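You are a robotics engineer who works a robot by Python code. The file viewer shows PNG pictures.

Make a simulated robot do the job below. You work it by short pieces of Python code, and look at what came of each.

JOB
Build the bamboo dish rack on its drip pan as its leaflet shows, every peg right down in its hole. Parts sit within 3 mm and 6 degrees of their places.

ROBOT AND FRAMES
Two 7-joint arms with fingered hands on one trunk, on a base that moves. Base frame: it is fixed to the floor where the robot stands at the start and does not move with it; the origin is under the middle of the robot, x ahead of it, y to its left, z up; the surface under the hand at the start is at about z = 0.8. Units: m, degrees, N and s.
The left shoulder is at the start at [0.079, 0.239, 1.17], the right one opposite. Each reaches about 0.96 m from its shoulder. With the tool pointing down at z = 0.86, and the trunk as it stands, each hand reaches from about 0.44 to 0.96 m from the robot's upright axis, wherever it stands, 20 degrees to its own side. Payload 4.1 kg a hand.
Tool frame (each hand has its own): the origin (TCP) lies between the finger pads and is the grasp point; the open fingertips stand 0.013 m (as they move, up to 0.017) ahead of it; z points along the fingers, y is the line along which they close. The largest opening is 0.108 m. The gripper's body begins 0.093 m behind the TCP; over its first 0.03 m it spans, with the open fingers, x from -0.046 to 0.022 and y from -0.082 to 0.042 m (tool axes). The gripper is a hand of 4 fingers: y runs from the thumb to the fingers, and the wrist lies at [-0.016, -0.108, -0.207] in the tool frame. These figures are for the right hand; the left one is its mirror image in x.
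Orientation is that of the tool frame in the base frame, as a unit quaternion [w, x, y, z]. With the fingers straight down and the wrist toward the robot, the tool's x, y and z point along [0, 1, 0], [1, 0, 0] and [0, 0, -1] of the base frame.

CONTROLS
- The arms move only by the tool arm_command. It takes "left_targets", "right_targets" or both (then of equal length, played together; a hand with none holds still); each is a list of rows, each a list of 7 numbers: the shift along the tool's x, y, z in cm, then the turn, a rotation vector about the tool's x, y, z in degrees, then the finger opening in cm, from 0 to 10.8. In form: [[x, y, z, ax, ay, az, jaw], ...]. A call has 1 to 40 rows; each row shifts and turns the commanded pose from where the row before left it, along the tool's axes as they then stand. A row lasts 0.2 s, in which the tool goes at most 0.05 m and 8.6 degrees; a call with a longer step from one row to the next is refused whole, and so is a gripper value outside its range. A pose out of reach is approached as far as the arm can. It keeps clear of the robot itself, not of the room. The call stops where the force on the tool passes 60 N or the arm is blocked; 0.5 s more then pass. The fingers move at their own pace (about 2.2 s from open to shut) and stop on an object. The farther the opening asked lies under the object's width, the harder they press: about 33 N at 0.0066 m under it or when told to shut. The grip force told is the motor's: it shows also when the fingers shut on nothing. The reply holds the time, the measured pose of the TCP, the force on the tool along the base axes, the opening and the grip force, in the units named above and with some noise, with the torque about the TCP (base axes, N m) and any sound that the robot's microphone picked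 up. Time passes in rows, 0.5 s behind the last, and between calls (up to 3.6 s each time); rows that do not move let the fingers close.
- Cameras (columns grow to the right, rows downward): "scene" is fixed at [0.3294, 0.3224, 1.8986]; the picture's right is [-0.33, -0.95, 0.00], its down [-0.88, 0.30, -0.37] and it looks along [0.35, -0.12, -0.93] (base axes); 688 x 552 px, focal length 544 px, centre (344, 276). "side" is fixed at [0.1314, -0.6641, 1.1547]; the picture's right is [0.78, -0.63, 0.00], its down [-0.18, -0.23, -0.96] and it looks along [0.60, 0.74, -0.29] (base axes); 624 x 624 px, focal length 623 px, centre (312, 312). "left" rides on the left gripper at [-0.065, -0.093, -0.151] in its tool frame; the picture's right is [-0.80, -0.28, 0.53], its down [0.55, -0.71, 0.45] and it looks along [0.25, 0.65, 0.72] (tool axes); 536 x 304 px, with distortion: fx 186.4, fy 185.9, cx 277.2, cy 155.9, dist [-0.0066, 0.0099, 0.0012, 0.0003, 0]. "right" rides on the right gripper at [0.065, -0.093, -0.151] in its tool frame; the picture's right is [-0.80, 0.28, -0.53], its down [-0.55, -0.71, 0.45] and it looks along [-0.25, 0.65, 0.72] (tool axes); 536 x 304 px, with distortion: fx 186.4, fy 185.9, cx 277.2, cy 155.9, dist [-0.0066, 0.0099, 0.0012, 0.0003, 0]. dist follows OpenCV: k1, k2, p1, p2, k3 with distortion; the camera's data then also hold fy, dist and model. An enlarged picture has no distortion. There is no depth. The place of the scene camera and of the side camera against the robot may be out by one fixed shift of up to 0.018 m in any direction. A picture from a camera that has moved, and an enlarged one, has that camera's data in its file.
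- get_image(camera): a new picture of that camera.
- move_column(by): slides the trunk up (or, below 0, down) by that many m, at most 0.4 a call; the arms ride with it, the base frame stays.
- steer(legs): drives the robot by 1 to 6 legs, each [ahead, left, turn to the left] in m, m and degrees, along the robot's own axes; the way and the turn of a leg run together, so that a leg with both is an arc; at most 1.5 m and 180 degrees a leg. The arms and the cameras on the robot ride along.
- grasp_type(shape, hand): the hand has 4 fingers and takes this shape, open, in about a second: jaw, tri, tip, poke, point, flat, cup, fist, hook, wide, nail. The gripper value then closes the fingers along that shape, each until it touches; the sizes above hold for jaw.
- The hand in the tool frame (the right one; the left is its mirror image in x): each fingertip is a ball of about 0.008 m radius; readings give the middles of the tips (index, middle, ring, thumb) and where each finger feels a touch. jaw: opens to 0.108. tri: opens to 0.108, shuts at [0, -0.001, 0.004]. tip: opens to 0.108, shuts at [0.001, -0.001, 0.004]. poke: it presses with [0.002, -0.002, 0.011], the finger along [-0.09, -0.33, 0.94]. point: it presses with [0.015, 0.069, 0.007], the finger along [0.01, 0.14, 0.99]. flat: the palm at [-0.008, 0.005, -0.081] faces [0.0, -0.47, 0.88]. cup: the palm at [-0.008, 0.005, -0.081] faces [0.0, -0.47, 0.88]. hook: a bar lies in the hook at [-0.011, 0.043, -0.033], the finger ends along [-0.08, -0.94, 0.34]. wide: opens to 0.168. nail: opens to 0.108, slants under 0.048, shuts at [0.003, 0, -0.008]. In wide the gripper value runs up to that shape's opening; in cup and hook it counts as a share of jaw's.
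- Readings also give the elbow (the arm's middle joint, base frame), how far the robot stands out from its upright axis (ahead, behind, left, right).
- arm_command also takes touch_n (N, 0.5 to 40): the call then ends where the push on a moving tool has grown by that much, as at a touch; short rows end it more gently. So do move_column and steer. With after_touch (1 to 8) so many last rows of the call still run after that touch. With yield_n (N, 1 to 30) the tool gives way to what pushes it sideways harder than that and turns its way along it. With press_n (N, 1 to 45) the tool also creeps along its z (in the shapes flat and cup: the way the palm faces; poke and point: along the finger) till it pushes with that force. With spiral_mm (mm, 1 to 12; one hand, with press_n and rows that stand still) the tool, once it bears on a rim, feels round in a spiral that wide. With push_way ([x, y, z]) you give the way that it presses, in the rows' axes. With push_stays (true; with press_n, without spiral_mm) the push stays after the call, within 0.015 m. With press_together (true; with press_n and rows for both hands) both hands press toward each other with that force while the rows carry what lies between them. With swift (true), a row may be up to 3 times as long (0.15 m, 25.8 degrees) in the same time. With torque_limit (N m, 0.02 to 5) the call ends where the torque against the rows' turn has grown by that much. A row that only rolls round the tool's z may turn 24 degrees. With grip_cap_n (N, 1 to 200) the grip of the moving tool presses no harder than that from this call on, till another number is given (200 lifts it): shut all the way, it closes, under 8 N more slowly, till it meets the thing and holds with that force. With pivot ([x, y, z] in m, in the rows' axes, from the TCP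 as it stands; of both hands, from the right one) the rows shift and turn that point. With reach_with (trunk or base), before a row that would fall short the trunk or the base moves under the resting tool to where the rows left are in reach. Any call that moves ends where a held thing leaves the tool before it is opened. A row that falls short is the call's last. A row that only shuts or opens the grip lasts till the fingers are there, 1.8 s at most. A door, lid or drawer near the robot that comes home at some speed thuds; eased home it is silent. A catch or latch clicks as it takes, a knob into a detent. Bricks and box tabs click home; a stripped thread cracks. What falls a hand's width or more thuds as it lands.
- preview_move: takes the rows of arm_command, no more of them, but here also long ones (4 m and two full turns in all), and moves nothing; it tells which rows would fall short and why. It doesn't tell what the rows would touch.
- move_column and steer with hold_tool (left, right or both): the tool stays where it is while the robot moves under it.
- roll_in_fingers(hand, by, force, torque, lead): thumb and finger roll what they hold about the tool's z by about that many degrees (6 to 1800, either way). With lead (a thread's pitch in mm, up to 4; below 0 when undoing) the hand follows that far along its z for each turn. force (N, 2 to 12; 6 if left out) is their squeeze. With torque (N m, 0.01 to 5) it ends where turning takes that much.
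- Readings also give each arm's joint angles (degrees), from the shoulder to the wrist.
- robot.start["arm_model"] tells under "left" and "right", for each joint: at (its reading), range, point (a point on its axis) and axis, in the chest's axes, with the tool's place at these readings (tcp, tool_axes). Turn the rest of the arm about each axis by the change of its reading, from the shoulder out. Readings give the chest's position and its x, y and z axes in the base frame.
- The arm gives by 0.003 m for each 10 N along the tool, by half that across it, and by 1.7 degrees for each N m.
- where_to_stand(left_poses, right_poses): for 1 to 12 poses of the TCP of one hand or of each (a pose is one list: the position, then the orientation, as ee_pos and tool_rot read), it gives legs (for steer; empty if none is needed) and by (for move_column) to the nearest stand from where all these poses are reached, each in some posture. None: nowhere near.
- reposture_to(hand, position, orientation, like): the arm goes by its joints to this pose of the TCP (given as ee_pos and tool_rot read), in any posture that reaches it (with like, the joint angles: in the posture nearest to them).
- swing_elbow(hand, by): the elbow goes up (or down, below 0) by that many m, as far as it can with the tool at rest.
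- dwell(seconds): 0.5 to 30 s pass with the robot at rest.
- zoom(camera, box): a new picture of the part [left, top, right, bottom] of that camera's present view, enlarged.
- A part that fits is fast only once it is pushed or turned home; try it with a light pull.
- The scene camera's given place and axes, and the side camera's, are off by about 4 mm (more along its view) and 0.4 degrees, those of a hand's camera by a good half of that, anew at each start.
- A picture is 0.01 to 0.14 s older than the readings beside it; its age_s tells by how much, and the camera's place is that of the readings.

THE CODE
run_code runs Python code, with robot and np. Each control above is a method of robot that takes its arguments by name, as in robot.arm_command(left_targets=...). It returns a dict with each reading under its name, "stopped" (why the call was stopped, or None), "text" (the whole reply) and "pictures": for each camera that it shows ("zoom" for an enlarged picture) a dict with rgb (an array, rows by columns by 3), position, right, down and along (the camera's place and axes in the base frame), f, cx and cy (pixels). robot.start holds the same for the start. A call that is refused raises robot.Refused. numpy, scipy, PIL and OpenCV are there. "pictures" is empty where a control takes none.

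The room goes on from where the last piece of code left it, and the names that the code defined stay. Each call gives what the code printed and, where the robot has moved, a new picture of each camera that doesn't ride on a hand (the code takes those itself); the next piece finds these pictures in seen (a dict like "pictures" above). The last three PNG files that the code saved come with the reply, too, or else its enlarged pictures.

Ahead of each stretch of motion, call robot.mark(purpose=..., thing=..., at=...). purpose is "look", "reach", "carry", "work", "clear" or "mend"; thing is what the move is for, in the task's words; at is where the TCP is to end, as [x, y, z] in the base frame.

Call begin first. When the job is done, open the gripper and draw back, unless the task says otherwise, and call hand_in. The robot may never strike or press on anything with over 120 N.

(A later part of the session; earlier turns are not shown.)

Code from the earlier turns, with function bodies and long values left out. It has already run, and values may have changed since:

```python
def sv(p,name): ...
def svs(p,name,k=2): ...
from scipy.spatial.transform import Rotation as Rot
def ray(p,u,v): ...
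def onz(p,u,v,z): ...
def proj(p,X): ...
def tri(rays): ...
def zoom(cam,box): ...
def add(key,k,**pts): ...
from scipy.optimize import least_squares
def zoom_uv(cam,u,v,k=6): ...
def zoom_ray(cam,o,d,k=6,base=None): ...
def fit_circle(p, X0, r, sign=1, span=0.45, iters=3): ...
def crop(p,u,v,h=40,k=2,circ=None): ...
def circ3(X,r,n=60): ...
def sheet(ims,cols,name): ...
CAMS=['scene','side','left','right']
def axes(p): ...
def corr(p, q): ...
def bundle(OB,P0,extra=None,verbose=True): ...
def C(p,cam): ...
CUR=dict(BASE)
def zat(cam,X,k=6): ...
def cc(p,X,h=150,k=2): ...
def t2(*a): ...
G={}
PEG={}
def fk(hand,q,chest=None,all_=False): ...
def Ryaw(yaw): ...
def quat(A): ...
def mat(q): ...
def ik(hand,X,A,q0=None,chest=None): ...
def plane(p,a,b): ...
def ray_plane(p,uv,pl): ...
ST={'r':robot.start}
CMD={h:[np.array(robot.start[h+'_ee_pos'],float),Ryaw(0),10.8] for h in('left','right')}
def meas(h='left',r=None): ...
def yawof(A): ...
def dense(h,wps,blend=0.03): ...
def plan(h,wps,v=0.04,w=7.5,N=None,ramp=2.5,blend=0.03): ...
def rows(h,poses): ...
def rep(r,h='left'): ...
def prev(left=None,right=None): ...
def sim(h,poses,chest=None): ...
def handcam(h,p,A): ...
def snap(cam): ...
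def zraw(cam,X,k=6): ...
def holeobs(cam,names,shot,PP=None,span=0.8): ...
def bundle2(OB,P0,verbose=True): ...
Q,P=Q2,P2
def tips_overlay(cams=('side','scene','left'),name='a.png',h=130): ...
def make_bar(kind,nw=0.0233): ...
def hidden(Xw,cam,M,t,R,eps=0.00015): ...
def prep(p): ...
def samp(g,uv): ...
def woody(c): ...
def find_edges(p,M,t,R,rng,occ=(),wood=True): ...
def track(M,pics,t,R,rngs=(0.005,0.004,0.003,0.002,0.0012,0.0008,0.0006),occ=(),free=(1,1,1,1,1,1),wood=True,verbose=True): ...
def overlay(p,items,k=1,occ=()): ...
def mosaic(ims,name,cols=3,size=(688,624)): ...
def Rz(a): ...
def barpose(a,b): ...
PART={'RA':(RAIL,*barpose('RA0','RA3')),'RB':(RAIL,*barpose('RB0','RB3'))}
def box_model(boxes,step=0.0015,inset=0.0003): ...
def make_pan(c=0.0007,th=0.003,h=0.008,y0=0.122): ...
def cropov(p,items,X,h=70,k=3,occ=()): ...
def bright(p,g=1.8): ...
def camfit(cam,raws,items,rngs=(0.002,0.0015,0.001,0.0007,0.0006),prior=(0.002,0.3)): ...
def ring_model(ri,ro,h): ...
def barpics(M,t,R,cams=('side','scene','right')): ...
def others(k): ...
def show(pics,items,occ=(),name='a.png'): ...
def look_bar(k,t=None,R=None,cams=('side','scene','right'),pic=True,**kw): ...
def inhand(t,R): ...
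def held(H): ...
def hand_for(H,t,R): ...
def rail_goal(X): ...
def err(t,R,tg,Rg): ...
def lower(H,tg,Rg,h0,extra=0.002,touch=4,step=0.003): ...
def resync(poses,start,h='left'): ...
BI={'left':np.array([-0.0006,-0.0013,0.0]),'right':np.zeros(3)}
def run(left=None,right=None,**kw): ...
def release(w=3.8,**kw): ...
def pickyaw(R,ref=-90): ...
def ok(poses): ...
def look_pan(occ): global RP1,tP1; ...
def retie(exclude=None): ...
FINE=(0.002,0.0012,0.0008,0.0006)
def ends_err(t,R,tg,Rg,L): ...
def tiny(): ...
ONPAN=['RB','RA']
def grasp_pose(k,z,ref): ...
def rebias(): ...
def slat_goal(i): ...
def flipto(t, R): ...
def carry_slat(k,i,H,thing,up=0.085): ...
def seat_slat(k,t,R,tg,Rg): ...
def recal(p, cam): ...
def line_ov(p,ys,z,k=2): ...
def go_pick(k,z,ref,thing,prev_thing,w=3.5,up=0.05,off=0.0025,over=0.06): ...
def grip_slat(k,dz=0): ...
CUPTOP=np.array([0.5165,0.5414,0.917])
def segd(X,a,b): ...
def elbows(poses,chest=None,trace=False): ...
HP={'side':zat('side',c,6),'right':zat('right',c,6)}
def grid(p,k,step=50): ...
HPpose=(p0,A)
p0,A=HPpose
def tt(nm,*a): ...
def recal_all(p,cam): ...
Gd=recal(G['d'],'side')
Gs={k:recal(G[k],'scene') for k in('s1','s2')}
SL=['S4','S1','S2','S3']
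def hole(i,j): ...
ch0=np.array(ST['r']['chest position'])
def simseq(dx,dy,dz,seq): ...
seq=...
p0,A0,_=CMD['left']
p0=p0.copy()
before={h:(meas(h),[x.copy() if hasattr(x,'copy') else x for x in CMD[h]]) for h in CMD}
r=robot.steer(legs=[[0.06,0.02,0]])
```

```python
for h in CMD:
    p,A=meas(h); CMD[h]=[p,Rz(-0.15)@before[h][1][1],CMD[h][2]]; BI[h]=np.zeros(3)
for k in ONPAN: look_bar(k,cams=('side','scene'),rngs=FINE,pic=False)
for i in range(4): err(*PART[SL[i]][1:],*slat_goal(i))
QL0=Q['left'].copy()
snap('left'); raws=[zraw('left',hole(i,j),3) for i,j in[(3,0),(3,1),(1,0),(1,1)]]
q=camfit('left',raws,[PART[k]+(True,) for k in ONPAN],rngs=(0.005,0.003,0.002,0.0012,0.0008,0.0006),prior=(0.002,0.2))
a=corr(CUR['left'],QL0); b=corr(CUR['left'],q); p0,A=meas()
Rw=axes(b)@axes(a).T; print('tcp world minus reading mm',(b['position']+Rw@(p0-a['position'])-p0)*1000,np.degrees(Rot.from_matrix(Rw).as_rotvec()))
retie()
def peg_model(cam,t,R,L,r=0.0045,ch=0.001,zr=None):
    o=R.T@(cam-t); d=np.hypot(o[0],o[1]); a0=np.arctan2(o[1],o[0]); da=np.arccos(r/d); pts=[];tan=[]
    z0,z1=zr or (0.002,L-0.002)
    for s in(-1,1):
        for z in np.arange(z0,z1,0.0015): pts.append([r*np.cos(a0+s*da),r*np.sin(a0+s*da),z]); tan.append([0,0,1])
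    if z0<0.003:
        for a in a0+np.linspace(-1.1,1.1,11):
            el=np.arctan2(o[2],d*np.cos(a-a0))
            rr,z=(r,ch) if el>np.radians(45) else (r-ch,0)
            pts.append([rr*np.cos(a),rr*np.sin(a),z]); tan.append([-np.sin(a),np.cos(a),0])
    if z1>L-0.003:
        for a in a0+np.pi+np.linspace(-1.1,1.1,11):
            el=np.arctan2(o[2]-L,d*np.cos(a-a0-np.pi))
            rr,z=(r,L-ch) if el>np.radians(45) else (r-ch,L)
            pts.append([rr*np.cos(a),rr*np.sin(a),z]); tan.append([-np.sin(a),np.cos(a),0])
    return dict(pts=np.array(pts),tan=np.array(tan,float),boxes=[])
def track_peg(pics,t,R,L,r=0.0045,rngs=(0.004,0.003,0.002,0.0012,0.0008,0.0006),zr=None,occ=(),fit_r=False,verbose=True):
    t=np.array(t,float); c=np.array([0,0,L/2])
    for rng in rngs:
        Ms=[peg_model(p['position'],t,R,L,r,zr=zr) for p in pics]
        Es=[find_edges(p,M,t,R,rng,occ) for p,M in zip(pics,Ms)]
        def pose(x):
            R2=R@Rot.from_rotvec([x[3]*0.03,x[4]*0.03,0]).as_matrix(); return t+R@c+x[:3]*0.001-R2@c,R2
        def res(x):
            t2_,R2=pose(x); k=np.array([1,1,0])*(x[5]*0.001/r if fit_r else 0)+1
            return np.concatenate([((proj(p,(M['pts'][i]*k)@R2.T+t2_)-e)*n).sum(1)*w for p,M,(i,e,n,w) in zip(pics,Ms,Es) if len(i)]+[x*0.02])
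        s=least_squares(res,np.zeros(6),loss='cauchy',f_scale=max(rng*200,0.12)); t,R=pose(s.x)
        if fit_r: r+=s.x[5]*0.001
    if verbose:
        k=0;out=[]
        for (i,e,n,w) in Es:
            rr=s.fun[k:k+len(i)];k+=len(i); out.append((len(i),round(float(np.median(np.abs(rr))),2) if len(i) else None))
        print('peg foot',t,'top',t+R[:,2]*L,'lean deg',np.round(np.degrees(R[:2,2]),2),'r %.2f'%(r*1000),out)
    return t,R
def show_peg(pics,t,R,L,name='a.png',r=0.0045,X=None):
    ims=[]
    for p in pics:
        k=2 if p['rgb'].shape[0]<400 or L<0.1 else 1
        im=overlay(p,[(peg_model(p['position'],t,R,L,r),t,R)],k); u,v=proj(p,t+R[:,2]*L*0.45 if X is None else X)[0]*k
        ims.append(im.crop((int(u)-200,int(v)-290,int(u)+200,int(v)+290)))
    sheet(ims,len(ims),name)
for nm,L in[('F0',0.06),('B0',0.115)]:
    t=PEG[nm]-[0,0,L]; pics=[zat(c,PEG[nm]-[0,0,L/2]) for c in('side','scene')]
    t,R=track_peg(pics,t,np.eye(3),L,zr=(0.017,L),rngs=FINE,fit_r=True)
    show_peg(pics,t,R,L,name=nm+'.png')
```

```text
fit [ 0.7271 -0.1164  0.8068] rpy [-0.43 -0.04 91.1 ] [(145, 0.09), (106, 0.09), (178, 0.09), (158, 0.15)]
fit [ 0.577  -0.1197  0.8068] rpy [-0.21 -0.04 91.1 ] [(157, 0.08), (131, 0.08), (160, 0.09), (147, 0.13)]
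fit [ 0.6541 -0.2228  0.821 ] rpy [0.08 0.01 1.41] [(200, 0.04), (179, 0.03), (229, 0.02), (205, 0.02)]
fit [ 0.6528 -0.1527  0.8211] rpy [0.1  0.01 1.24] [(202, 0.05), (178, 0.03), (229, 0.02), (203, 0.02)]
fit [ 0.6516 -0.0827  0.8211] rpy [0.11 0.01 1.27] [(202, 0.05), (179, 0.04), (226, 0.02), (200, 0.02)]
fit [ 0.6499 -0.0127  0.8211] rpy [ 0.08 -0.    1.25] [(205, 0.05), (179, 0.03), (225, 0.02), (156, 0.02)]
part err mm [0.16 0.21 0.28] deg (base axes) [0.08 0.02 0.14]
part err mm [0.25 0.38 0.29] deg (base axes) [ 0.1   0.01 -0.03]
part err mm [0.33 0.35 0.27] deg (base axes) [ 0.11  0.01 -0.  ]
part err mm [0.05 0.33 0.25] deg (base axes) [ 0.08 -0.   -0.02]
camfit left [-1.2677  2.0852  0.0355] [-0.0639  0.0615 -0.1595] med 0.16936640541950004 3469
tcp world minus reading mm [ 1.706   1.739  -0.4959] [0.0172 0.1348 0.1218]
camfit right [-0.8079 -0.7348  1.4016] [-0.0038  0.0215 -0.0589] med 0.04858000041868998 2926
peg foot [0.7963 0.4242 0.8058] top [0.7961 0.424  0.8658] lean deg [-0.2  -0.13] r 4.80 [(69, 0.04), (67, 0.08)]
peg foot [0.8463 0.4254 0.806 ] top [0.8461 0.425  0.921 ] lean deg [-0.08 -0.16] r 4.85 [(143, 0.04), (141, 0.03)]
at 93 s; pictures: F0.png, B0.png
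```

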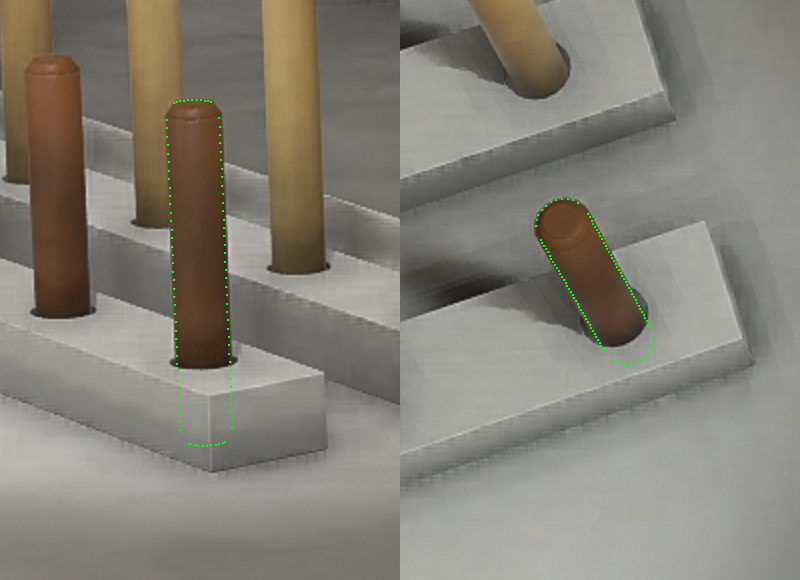

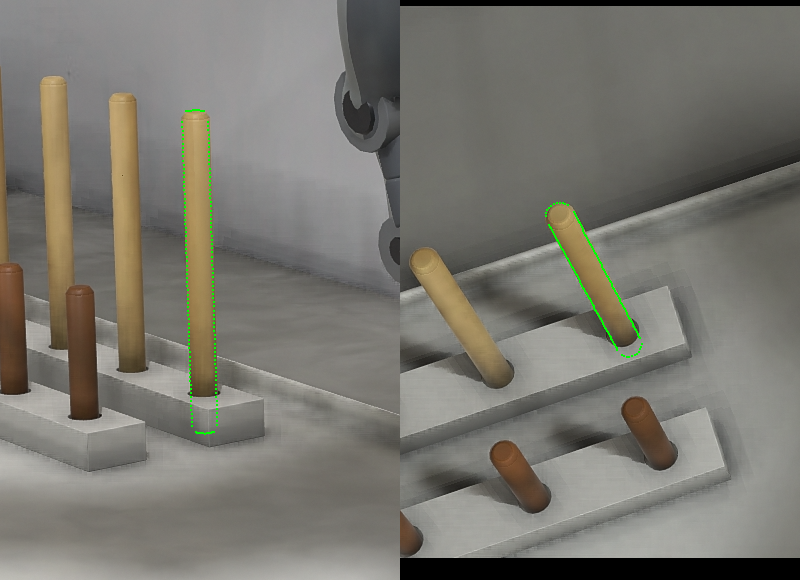

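```python
PR=0.00485
def peg_model(cam,t,R,L,r=PR,zr=None,cw=0.0015,chh=0.0021):
    o=R.T@(cam-t); d=np.hypot(o[0],o[1]); a0=np.arctan2(o[1],o[0]); da=np.arccos(r/d); pts=[];tan=[]
    z0,z1=zr or (0,L)
    for s in(-1,1):
        for z in np.arange(max(z0,0.003),min(z1,L-0.003),0.0015): pts.append([r*np.cos(a0+s*da),r*np.sin(a0+s*da),z]); tan.append([0,0,1])
    if z0<0.003:
        for a in a0+np.linspace(-1.0,1.0,13):
            rr,z=(r,chh) if o[2]/(d*np.cos(a-a0))>chh/cw else (r-cw,0)
            pts.append([rr*np.cos(a),rr*np.sin(a),z]); tan.append([-np.sin(a),np.cos(a),0])
    if z1>L-0.003:
        for a in a0+np.pi+np.linspace(-1.0,1.0,13):
            rr,z=(r,L-chh) if (o[2]-L)/(d*np.cos(a-a0-np.pi))>chh/cw else (r-cw,L)
            pts.append([rr*np.cos(a),rr*np.sin(a),z]); tan.append([-np.sin(a),np.cos(a),0])
    return dict(pts=np.array(pts),tan=np.array(tan,float),boxes=[])
track_peg.__defaults__=(PR,)+track_peg.__defaults__[1:]; show_peg.__defaults__=('a.png',PR,None)
OFF=np.array([0.0015,0.0016,0]); CMD['left'][0]=meas()[0]+OFF; BI['left']=-OFF.copy()
Q['left']=QL0.copy()
GY=0.001
def peg_grasp(nm,yaw,depth): return PEG[nm]-[0,0,depth]-Ryaw(yaw)@np.array([0,GY,0])
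g=peg_grasp('F0',-34,0.005); hov=g+[0,0,0.022]
pl_=plan('left',[([g[0]-0.01,g[1]-0.02,0.955],-34,1.8,0.04),(g+[0,0,0.06],-34,1.8,0.015),(hov,-34,1.8)])
assert elbows(pl_)>0.09 and ok(pl_)
robot.mark(purpose='reach',thing='first short peg',at=[float(x) for x in g])
r=run(pl_); print(r['left_elbow'],r['left_fingertips'])
snap('left'); pl=zat('left',PEG['F0'],4)
t,R=PEG['F0']-[0,0,0.06],np.eye(3)
overlay(pl,[(peg_model(pl['position'],t,R,0.06),t,R)],2).save('b.png')
tips_overlay(h=170)
```

```text
elbow least clear of counter 0.193 [0.4647 0.3973 1.0133] arm axis to cup 0.134 last [0.3785 0.5201 1.0224] q [ 41.  52. -22.  82.  70. -70. -15.] maxerr 0.0
14 every row is in reach
t=96.5 stop=None left pos [0.7945 0.4228 0.8843] yaw -34.05 err mm [-0.8 -1.6  1.1] deg [ 0.26 -0.25 -0.05] F [-0.1, 0.1, -0.1] T [0.01, -0.01, -0.01] w 0.0188 ff 0.0
[0.3738, 0.5253, 1.0222] [[-0.0098, 0.0169, 0.0048], [0.0099, 0.0167, 0.0037], [0.0268, -0.0079, -0.0598], [0.0011, -0.0181, 0.0024]]
at 97 s; pictures: scene, side, b.png
```

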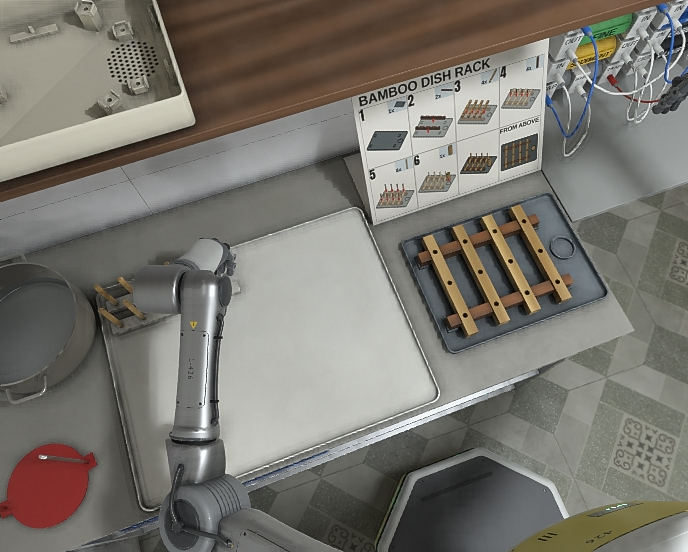

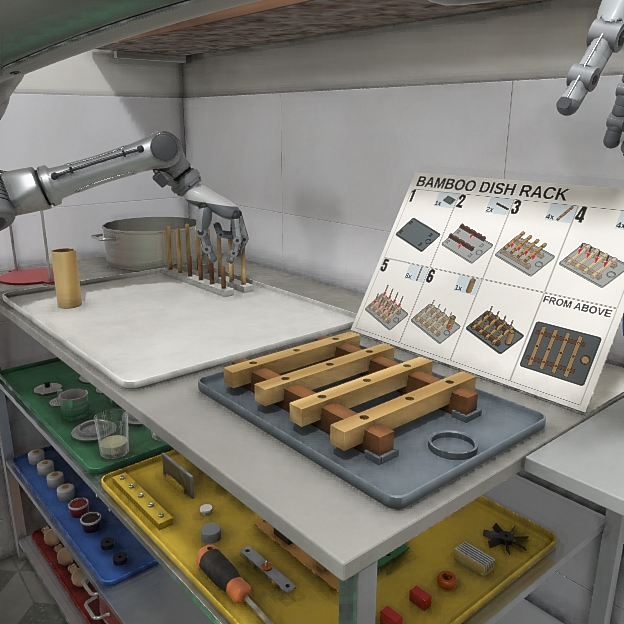

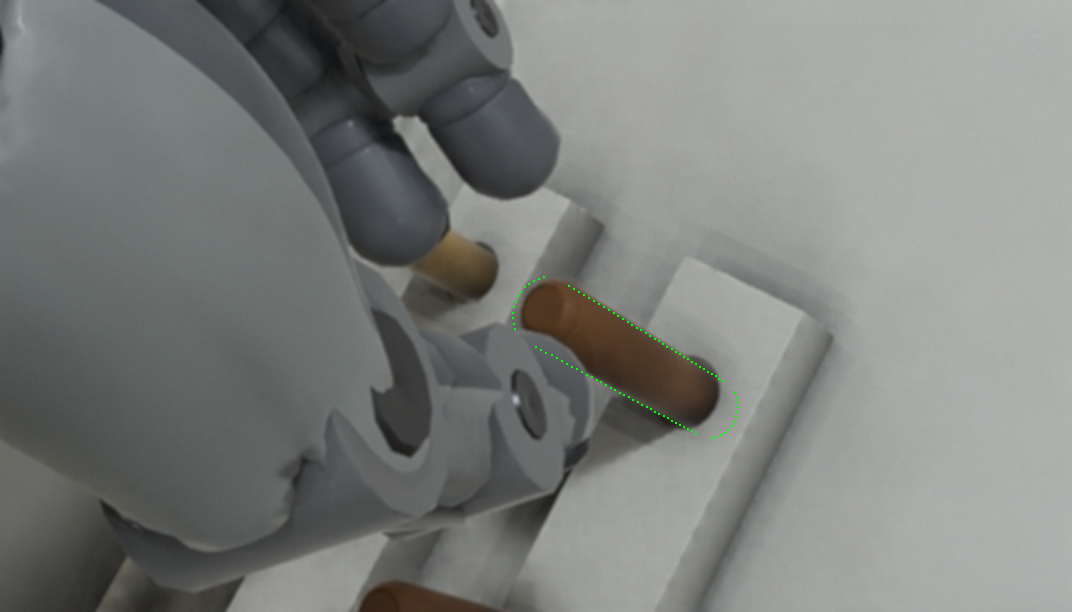

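View /workdir/runs/start0/a.png

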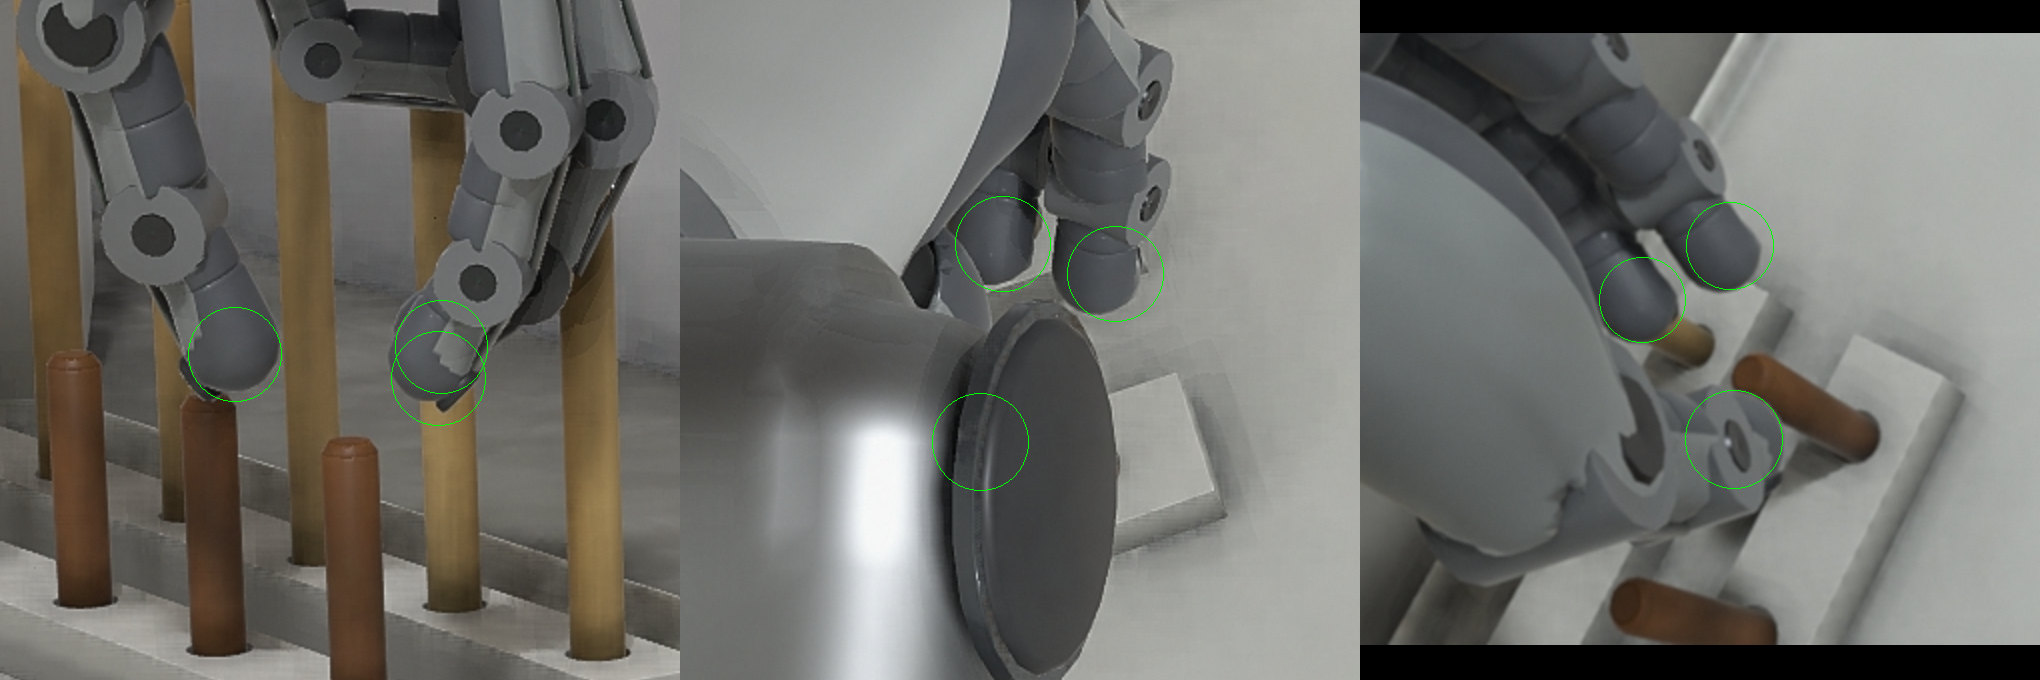

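```python
g=peg_grasp('F0',-34,0.0065)
r=run(plan('left',[(g,-34,1.8)],v=0.012),touch_n=4)
r=run([(g,Ryaw(-34),0.0)],grip_cap_n=8); print(r['left_fingertips'])
def pegpics(t,R,L,cams=('side','scene','left')):
    pics=[]
    for c in cams:
        if c=='left': snap('left')
        pics.append(zat(c,t+R[:,2]*L*0.45,{'left':4}.get(c,6)))
    return pics
t,R=PEG['F0']-[0,0,0.06],np.eye(3); pics=pegpics(t,R,0.06,('side','left'))
t,R=track_peg(pics,t,R,0.06,zr=(0.017,0.045),rngs=(0.003,)+FINE); show_peg(pics,t,R,0.06,X=PEG['F0']-[0,0,0.012])
```

```text
t=98.0 stop=None left pos [0.7945 0.424  0.8606] yaw -34.05 err mm [-0.8 -0.4  0.9] deg [ 0.36 -0.2  -0.05] F [0.6, 0.3, 0.0] T [0.03, 0.01, -0.02] w 0.0188 ff 0.1
t=99.5 stop=None left pos [0.7947 0.4238 0.861 ] yaw -34.05 err mm [-0.6 -0.6  1.3] deg [ 0.26 -0.25 -0.05] F [-0.4, 0.1, -0.6] T [0.01, -0.01, 0.02] w 0.001 ff 8.1
   | left_mean force: [-0.16, 0.02, 0.07]
   | left_touch: [[-0.0039, 0.004, 0.0038], [0.0052, 0.0054, 0.0038], -, [-0.0001, -0.0015, 0.0033]]
   | right_mean force: [0.24, 0.01, 0.06]
[[-0.0093, 0.0042, 0.0043], [0.0106, 0.0088, 0.0044], [0.027, -0.0073, -0.0634], [-0.0013, -0.0076, 0.0025]]
peg foot [0.7943 0.4237 0.8058] top [0.7983 0.4242 0.8657] lean deg [3.76 0.43] r 4.85 [(36, 0.07), (15, 0.05)]
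at 100 s; pictures: scene, side, a.png
```

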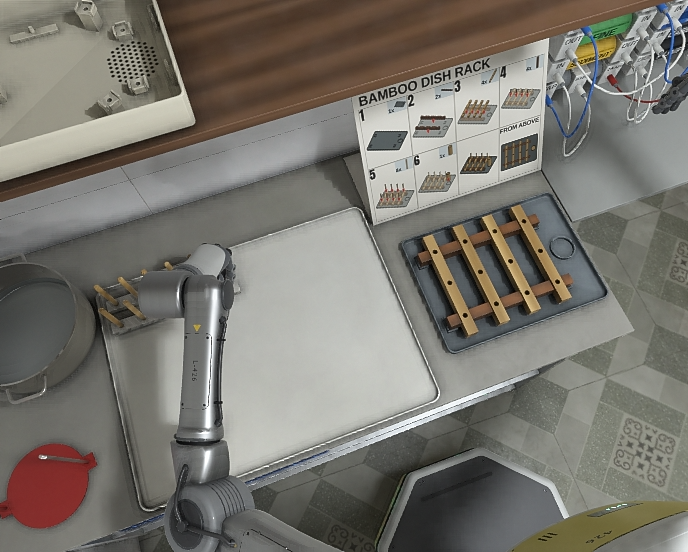

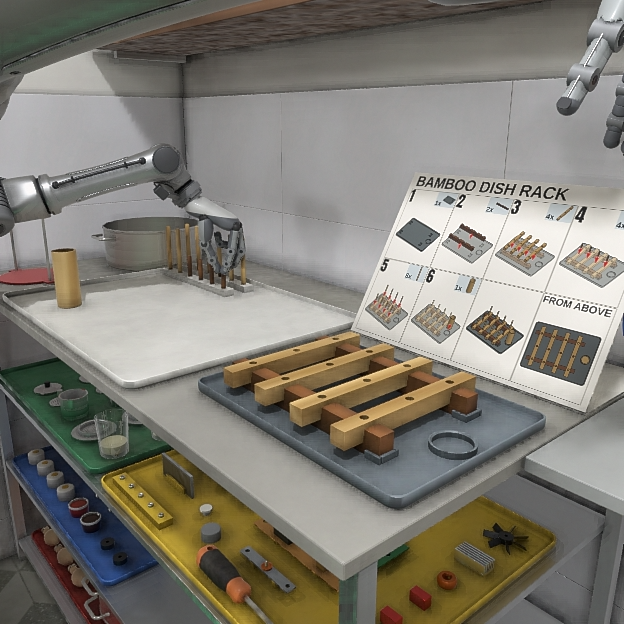

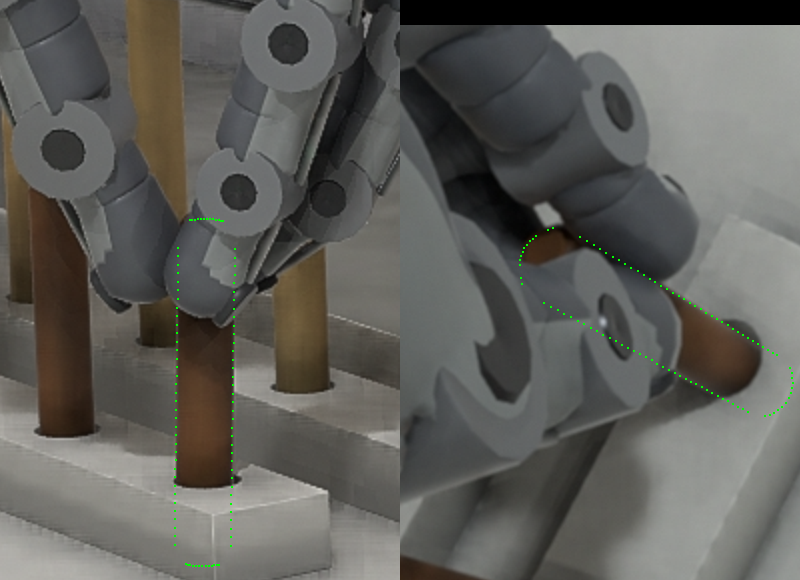

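```python
robot.mark(purpose='carry',thing='first short peg',at=[float(x) for x in hole(0,1)+[0,0,0.04]])
p0,A0,_=CMD['left']
r=run(plan('left',[(p0+[0,0,0.035],A0,0)],v=0.012)); print(r['left_fingertips'])
t,R=t+[0.002,0,0.035],np.eye(3); pics=pegpics(t,R,0.06,('side','left'))
t,R=track_peg(pics,t,R,0.06,zr=(0,0.045),rngs=(0.006,0.004,0.003)+FINE); show_peg(pics,t,R,0.06)
```

```text
t=101.2 stop=None left pos [0.7943 0.424  0.8966] yaw -34.05 err mm [-1.  -0.4  1.9] deg [ 0.26 -0.25 -0.05] F [-0.9, -0.1, 1.2] T [0.01, 0.01, 0.0] w 0.0 ff 5.9
   | left_touch: [[-0.0038, 0.0022, 0.0024], [0.0042, 0.0069, 0.0042], -, [-0.0025, -0.0014, 0.0038]]
[[-0.0087, 0.0005, 0.0025], [0.0083, 0.011, 0.005], [0.0269, -0.0058, -0.0704], [-0.0005, -0.0063, 0.0029]]
peg foot [0.7931 0.4195 0.8418] top [0.8001 0.4222 0.9013] lean deg [6.6  2.57] r 4.85 [(68, 0.06), (43, 0.07)]
at 101 s; pictures: scene, side, a.png
```

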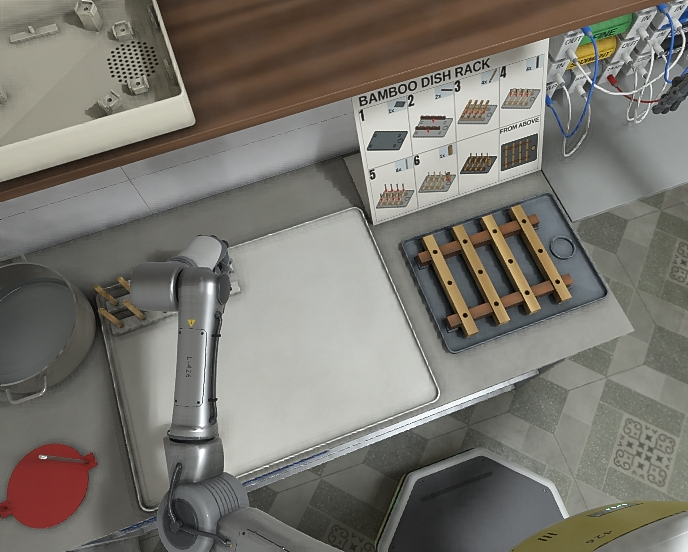

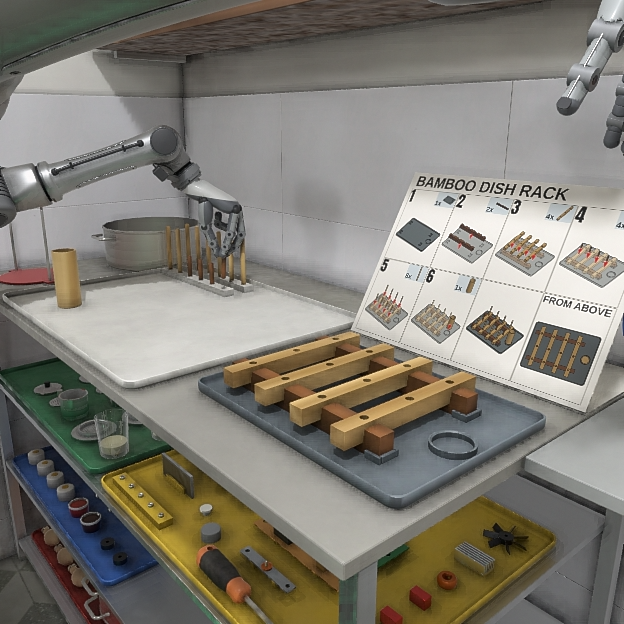

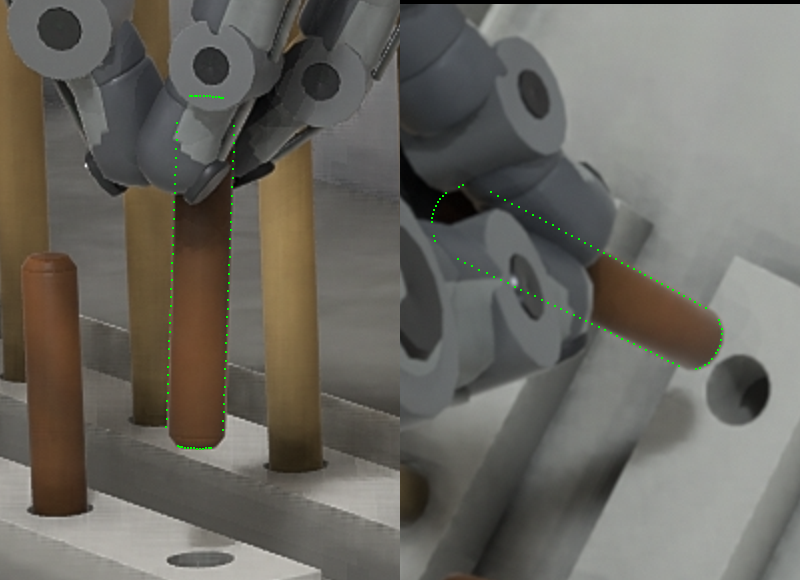

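```python
def peg_hand(H,foot,yaw):
    # hand pose that sets the held peg upright with its foot at 'foot'
    A=Ryaw(yaw); ax=A@H[1][:,2]; v=np.cross(ax,[0,0,1]); s=np.linalg.norm(v)
    A=Rot.from_rotvec(v/max(s,1e-9)*np.arcsin(s)).as_matrix()@A
    return foot-A@H[0],A
H=inhand(t,R); print(H[0],H[1][:,2])
X=hole(0,1); ph,Ah=peg_hand(H,X+[0,0,0.008],-34); p0,A0,_=CMD['left']
pl_=plan('left',[(p0+[-0.02,-0.02,0.03],A0,0,0.03),(ph+[0,0.01,0.03],Ah,0,0.03),(ph,Ah,0)],v=0.04)
assert elbows(pl_)>0.09 and ok(pl_)
r=run(pl_); print(r['left_elbow'],r['left_fingertips'])
retie()
t,R=held(H); pics=pegpics(t,R,0.06,('side','right','scene','left'))
t,R=track_peg(pics[:3],t,R,0.06,zr=(0,0.045),rngs=(0.006,0.004,0.003)+FINE); show_peg(pics,t,R,0.06); print('foot err mm',(t-X)*1000)
```

```text
[-0.0053  0.001   0.0529] [ 0.1016  0.0705 -0.9923]
elbow least clear of counter 0.147 [0.4552 0.3527 0.9665] arm axis to cup 0.143 last [0.4657 0.1526 0.984 ] q [ 61.  -3. -60.  89.  19. -86.  49.] maxerr 0.0
20 every row is in reach
t=105.4 stop=stopped in row 19 (left hand): the held thing left the tool; the commanded pose is now the measured one left pos [ 0.657  -0.1778  0.9298] yaw -34.01 err mm [ 6.9 42.5 25.8] deg [0.39 0.54 0.19] F [0.2, 0.3, -0.7] T [-0.02, 0.02, -0.03] w 0.0 ff 7.7
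[0.4914, 0.1972, 1.0118] [[-0.0088, 0.0016, 0.004], [0.0103, 0.0048, 0.0022], [0.0269, -0.0058, -0.0704], [-0.0018, -0.0032, 0.0011]]
camfit right [-1.4858 -0.9428  1.6803] [ 0.0324 -0.0006 -0.056 ] med 0.0547888591505076 2134
peg foot [ 0.667  -0.1854  0.8833] top [ 0.6367 -0.1626  0.9298] lean deg [-28.95  21.84] r 4.85 [(9, 0.13), (20, 0.26), (59, 0.07)]
foot err mm [12.8984 37.4113 40.2984]
at 105 s; pictures: scene, side, a.png
```

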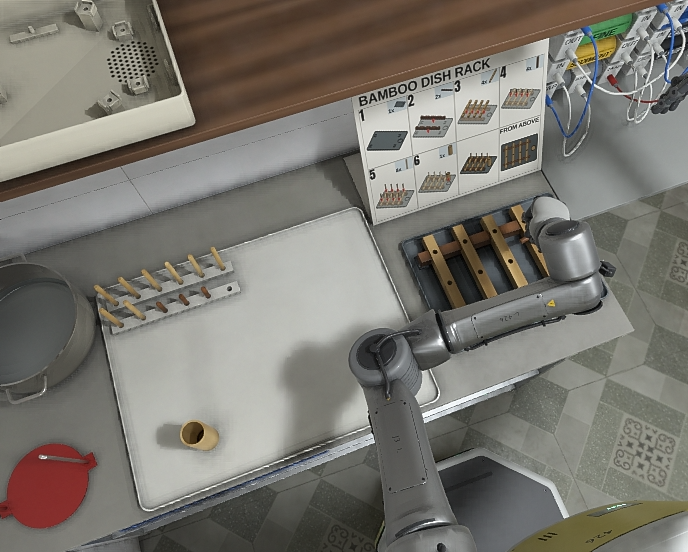

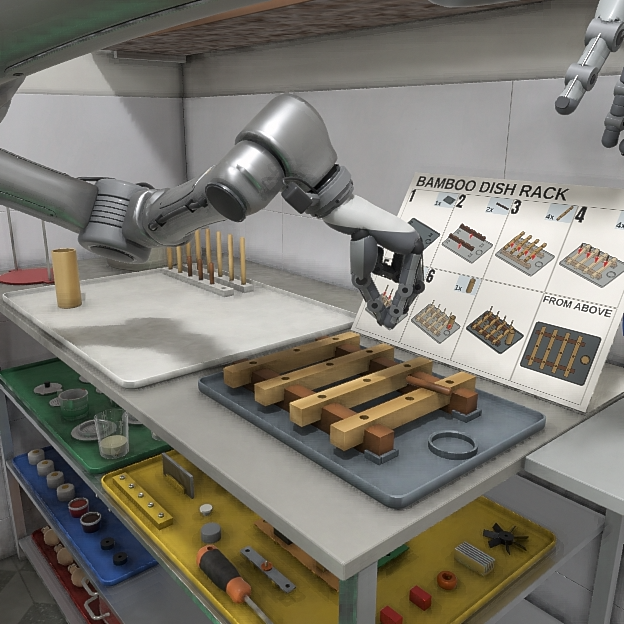

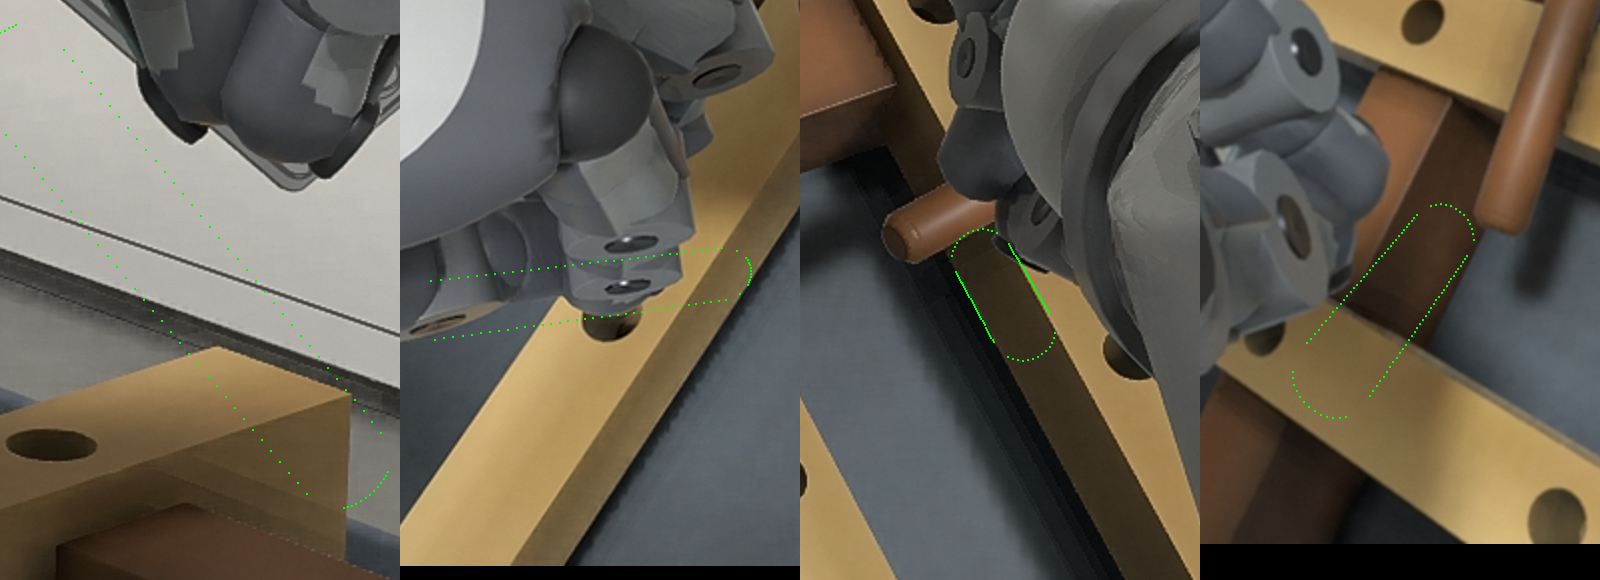

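```python
print(ST['r']['text'])
for c in CAMS: snap(c)
X=np.array([0.70,-0.21,0.83])
sv(zat('side',X,3),'a.png'); svs(zat('right',X,3),'b.png'); svs(CUR['left'],'c.png')
```

```text
time: 105.4
left_ee_pos: [0.657, -0.1778, 0.9298]
left_tool_rot: [0.002, 0.881, 0.47, 0.059]
left_contact_force: [0.2, 0.3, -0.7]
left_wrist_torque: [-0.02, 0.02, -0.03]
left_gripper_width: 0.0
left_finger_force: 7.7
left_shape: tri
left_fingertips: [[-0.0088, 0.0016, 0.004], [0.0103, 0.0048, 0.0022], [0.0269, -0.0058, -0.0704], [-0.0018, -0.0032, 0.0011]]
left_joint angles: [65.1, 5.7, -61.1, 97.3, 26.7, -88.8, 52.8]
left_elbow: [0.4914, 0.1972, 1.0118]
right_ee_pos: [0.6794, -0.3888, 1.1519]
right_tool_rot: [-0.194, 0.698, 0.689, 0.006]
right_contact_force: [-0.2, 0.6, -0.3]
right_wrist_torque: [-0.02, 0.03, -0.03]
right_gripper_width: 0.1078
right_finger_force: 0.0
right_shape: jaw
right_fingertips: [[0.0091, 0.0609, 0.0034], [-0.0094, 0.0617, 0.0039], [-0.0275, 0.0624, -0.0007], [-0.0067, -0.0606, 0.0013]]
right_joint angles: [70.6, 82.8, -46.5, 75.1, -77.3, 85.5, -162.5]
right_elbow: [0.3275, -0.5525, 1.2473]
left joints allow a turn about the tool's z of: [120.0, -50.0]
trunk travel left (down, up): [-0.674, 0.266]
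robot x, y, heading: [0.0593, 0.0175, -0.2]
stands out: [0.709, 0.289, 0.309, 0.637]
chest position: [0.0652, 0.019, 1.1654]
chest axes: [[1.0, 0.0002, -0.0044], [-0.0002, 1.0, 0.0009], [0.0044, -0.0009, 1.0]]
stopped in row 19 (left hand): the held thing left the tool; the commanded pose is now the measured one
at 105 s; pictures: a.png, b.png, c.png
```

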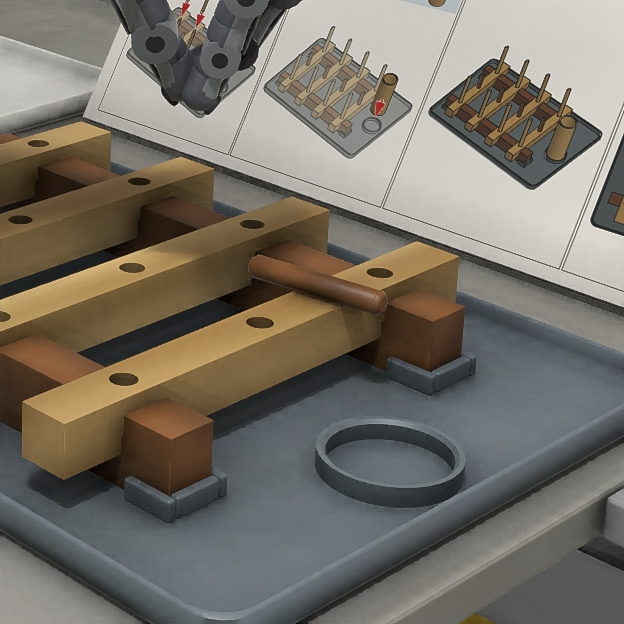

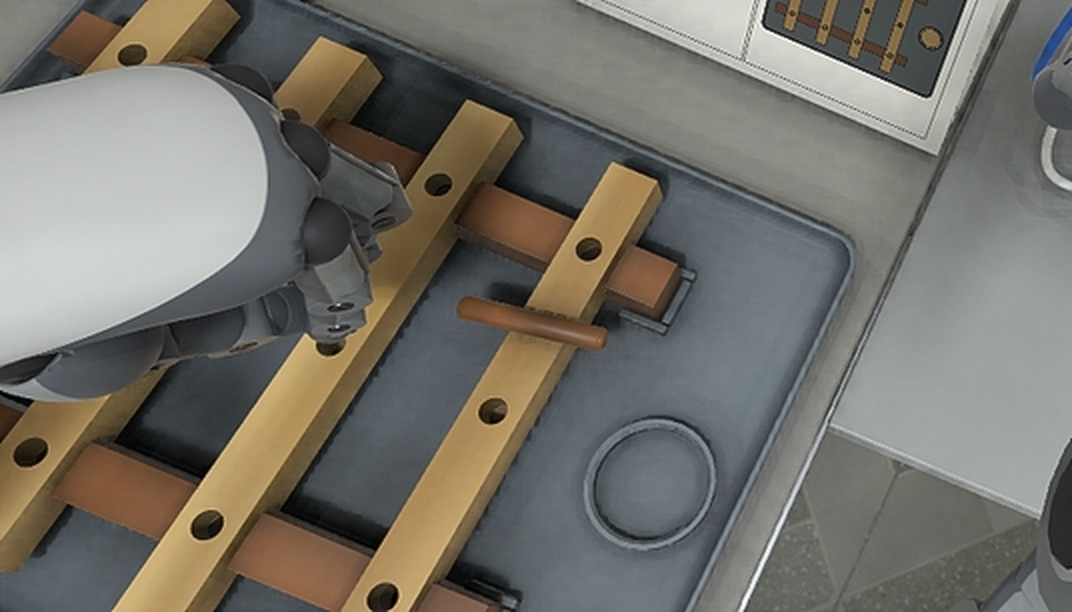

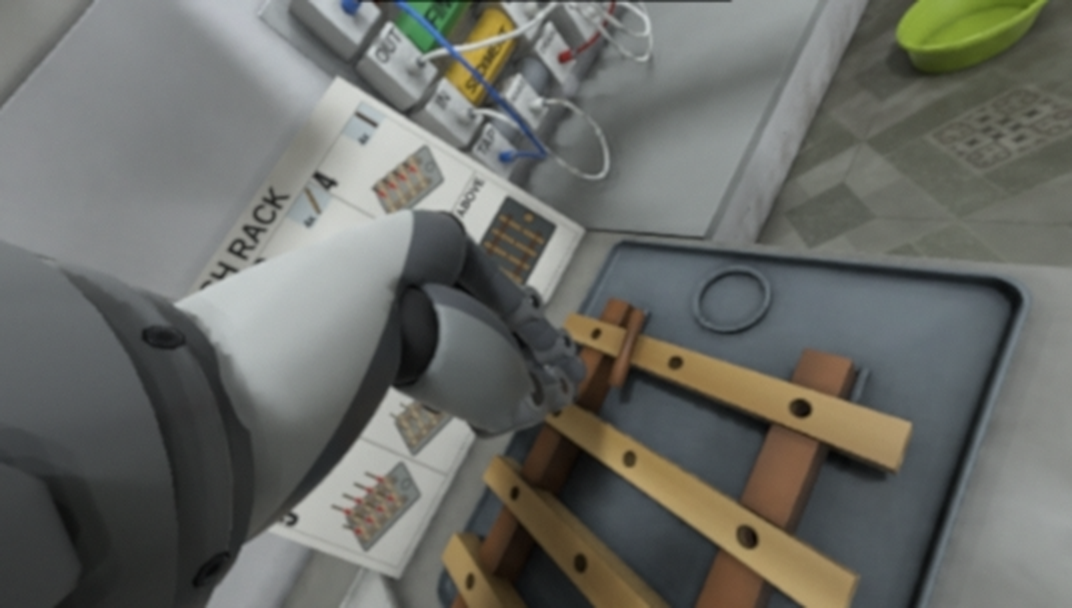

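```python
robot.mark(purpose='mend',thing='first short peg',at=[float(x) for x in meas()[0]])
r=robot.dwell(seconds=1.0); ST['r']=r; print(r['time'],[l for l in r['text'].split('\n') if 'sound' in l])
for c in CAMS: snap(c)
sv(zat('side',X,3),'a.png'); svs(zat('right',X,3),'b.png'); svs(CUR['left'],'c.png')
```

```text
106.4 []
at 106 s; pictures: scene, side, a.png, b.png, c.png
```

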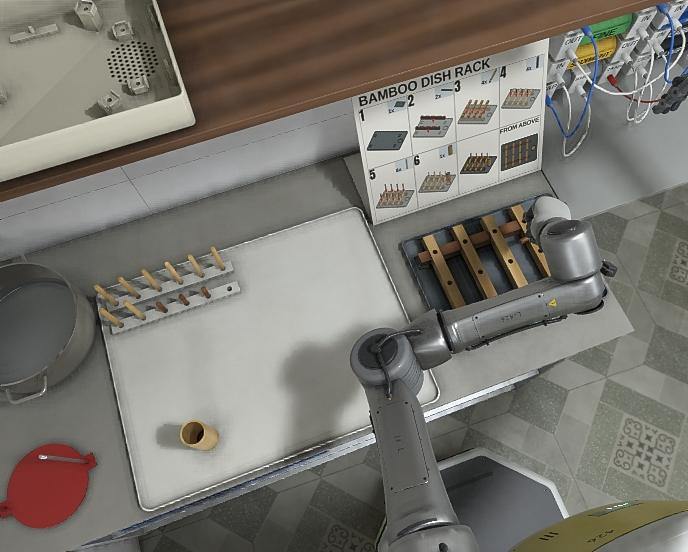

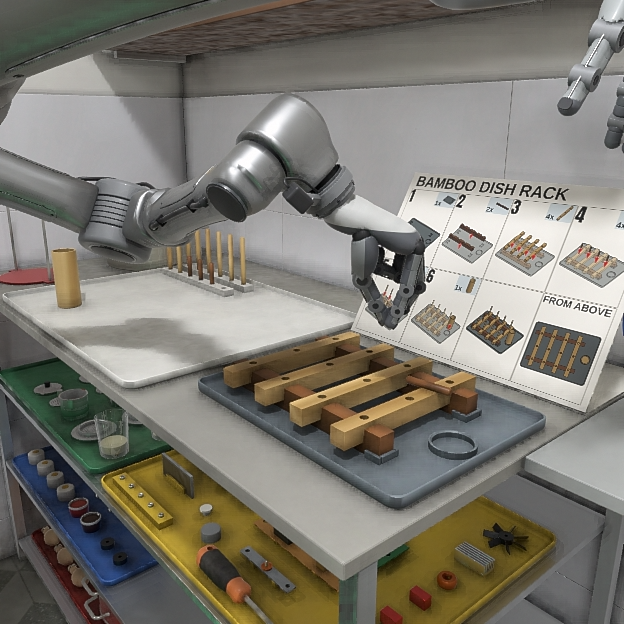

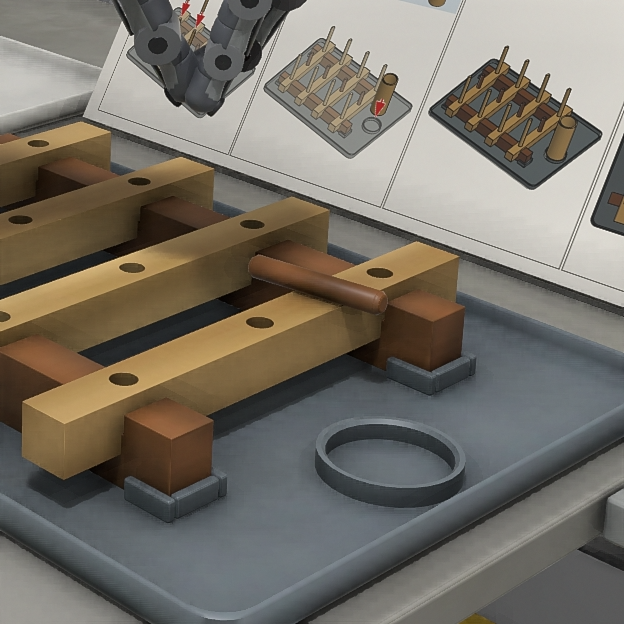

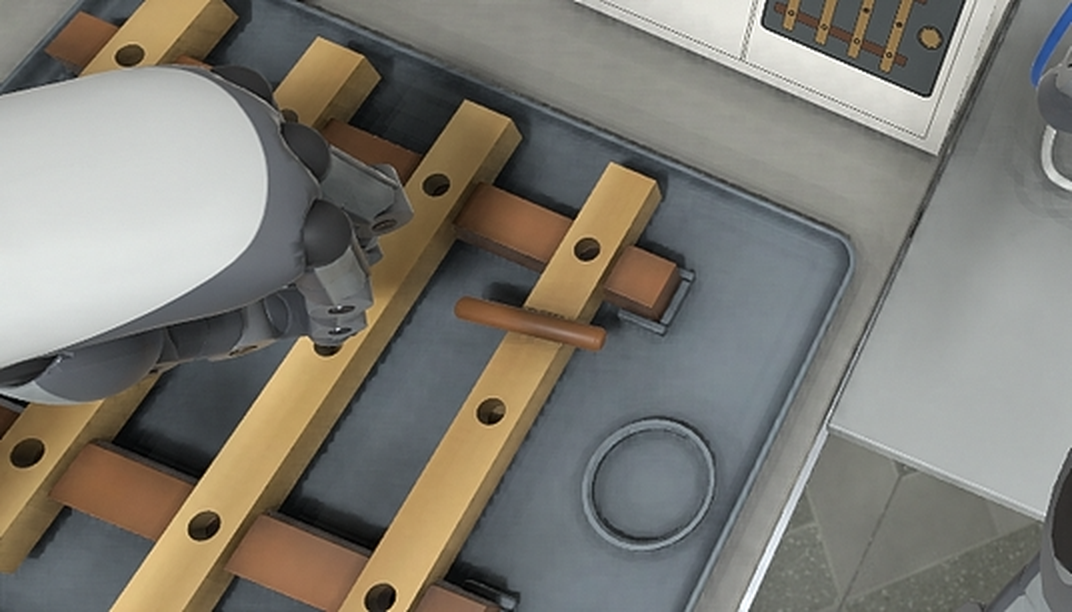

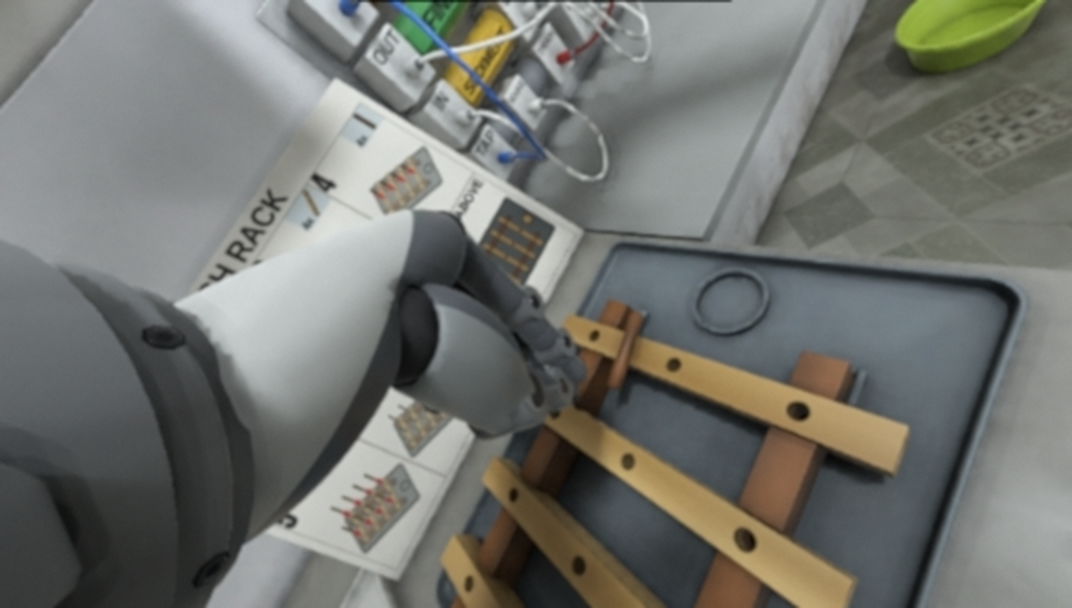

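```python
p,A=meas(); CMD['left']=[p+OFF,A,0]; BI['left']=-OFF.copy()
retie()
pd=zat('side',X,3); pr=zat('right',X,3)
a,_=t2((pd,251,266),(pr,456/2,306/2)); b,_2=t2((pd,384,302),(pr,605/2,339/2)); print(a,b,_,_2,np.linalg.norm(a-b))
def frame_z(z):
    z=z/np.linalg.norm(z); x=np.cross([0,0,1.],z) if abs(z[2])<0.9 else np.cross([0,1.,0],z); x/=np.linalg.norm(x); return np.stack([x,np.cross(z,x),z],1)
R=frame_z(a-b); t=(a+b)/2-R[:,2]*0.03
pics=[zat(c,(a+b)/2) for c in('side','right')]
t,R=track_peg(pics,t,R,0.06,rngs=(0.0015,0.001,0.0008,0.0006),fit_r=True); show_peg(pics,t,R,0.06)
LY=(t.copy(),R.copy())
for k in ONPAN: look_bar(k,cams=('side','right'),rngs=FINE,pic=False) if k in('S4','S1') else None
```

```text
camfit right [-0.7126 -0.8698  1.5233] [ 0.0084 -0.0435 -0.0636] med 0.05455854844951617 2118
[ 0.6853 -0.1884  0.8472] [ 0.697  -0.248   0.8485] [0.63 0.63] [0.42 0.42] 0.06074231670817865
peg foot [ 0.696  -0.2486  0.848 ] top [ 0.6856 -0.1895  0.8478] lean deg [-9.99 56.42] r 4.92 [(87, 0.04), (82, 0.09)]
fit [ 0.6541 -0.2228  0.821 ] rpy [0.26 0.01 1.42] [(198, 0.05), (177, 0.03), (154, 0.04), (165, 0.03)]
fit [ 0.6529 -0.1526  0.8211] rpy [0.22 0.   1.22] [(202, 0.04), (177, 0.02), (154, 0.02), (141, 0.02)]
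at 106 s; pictures: a.png
```

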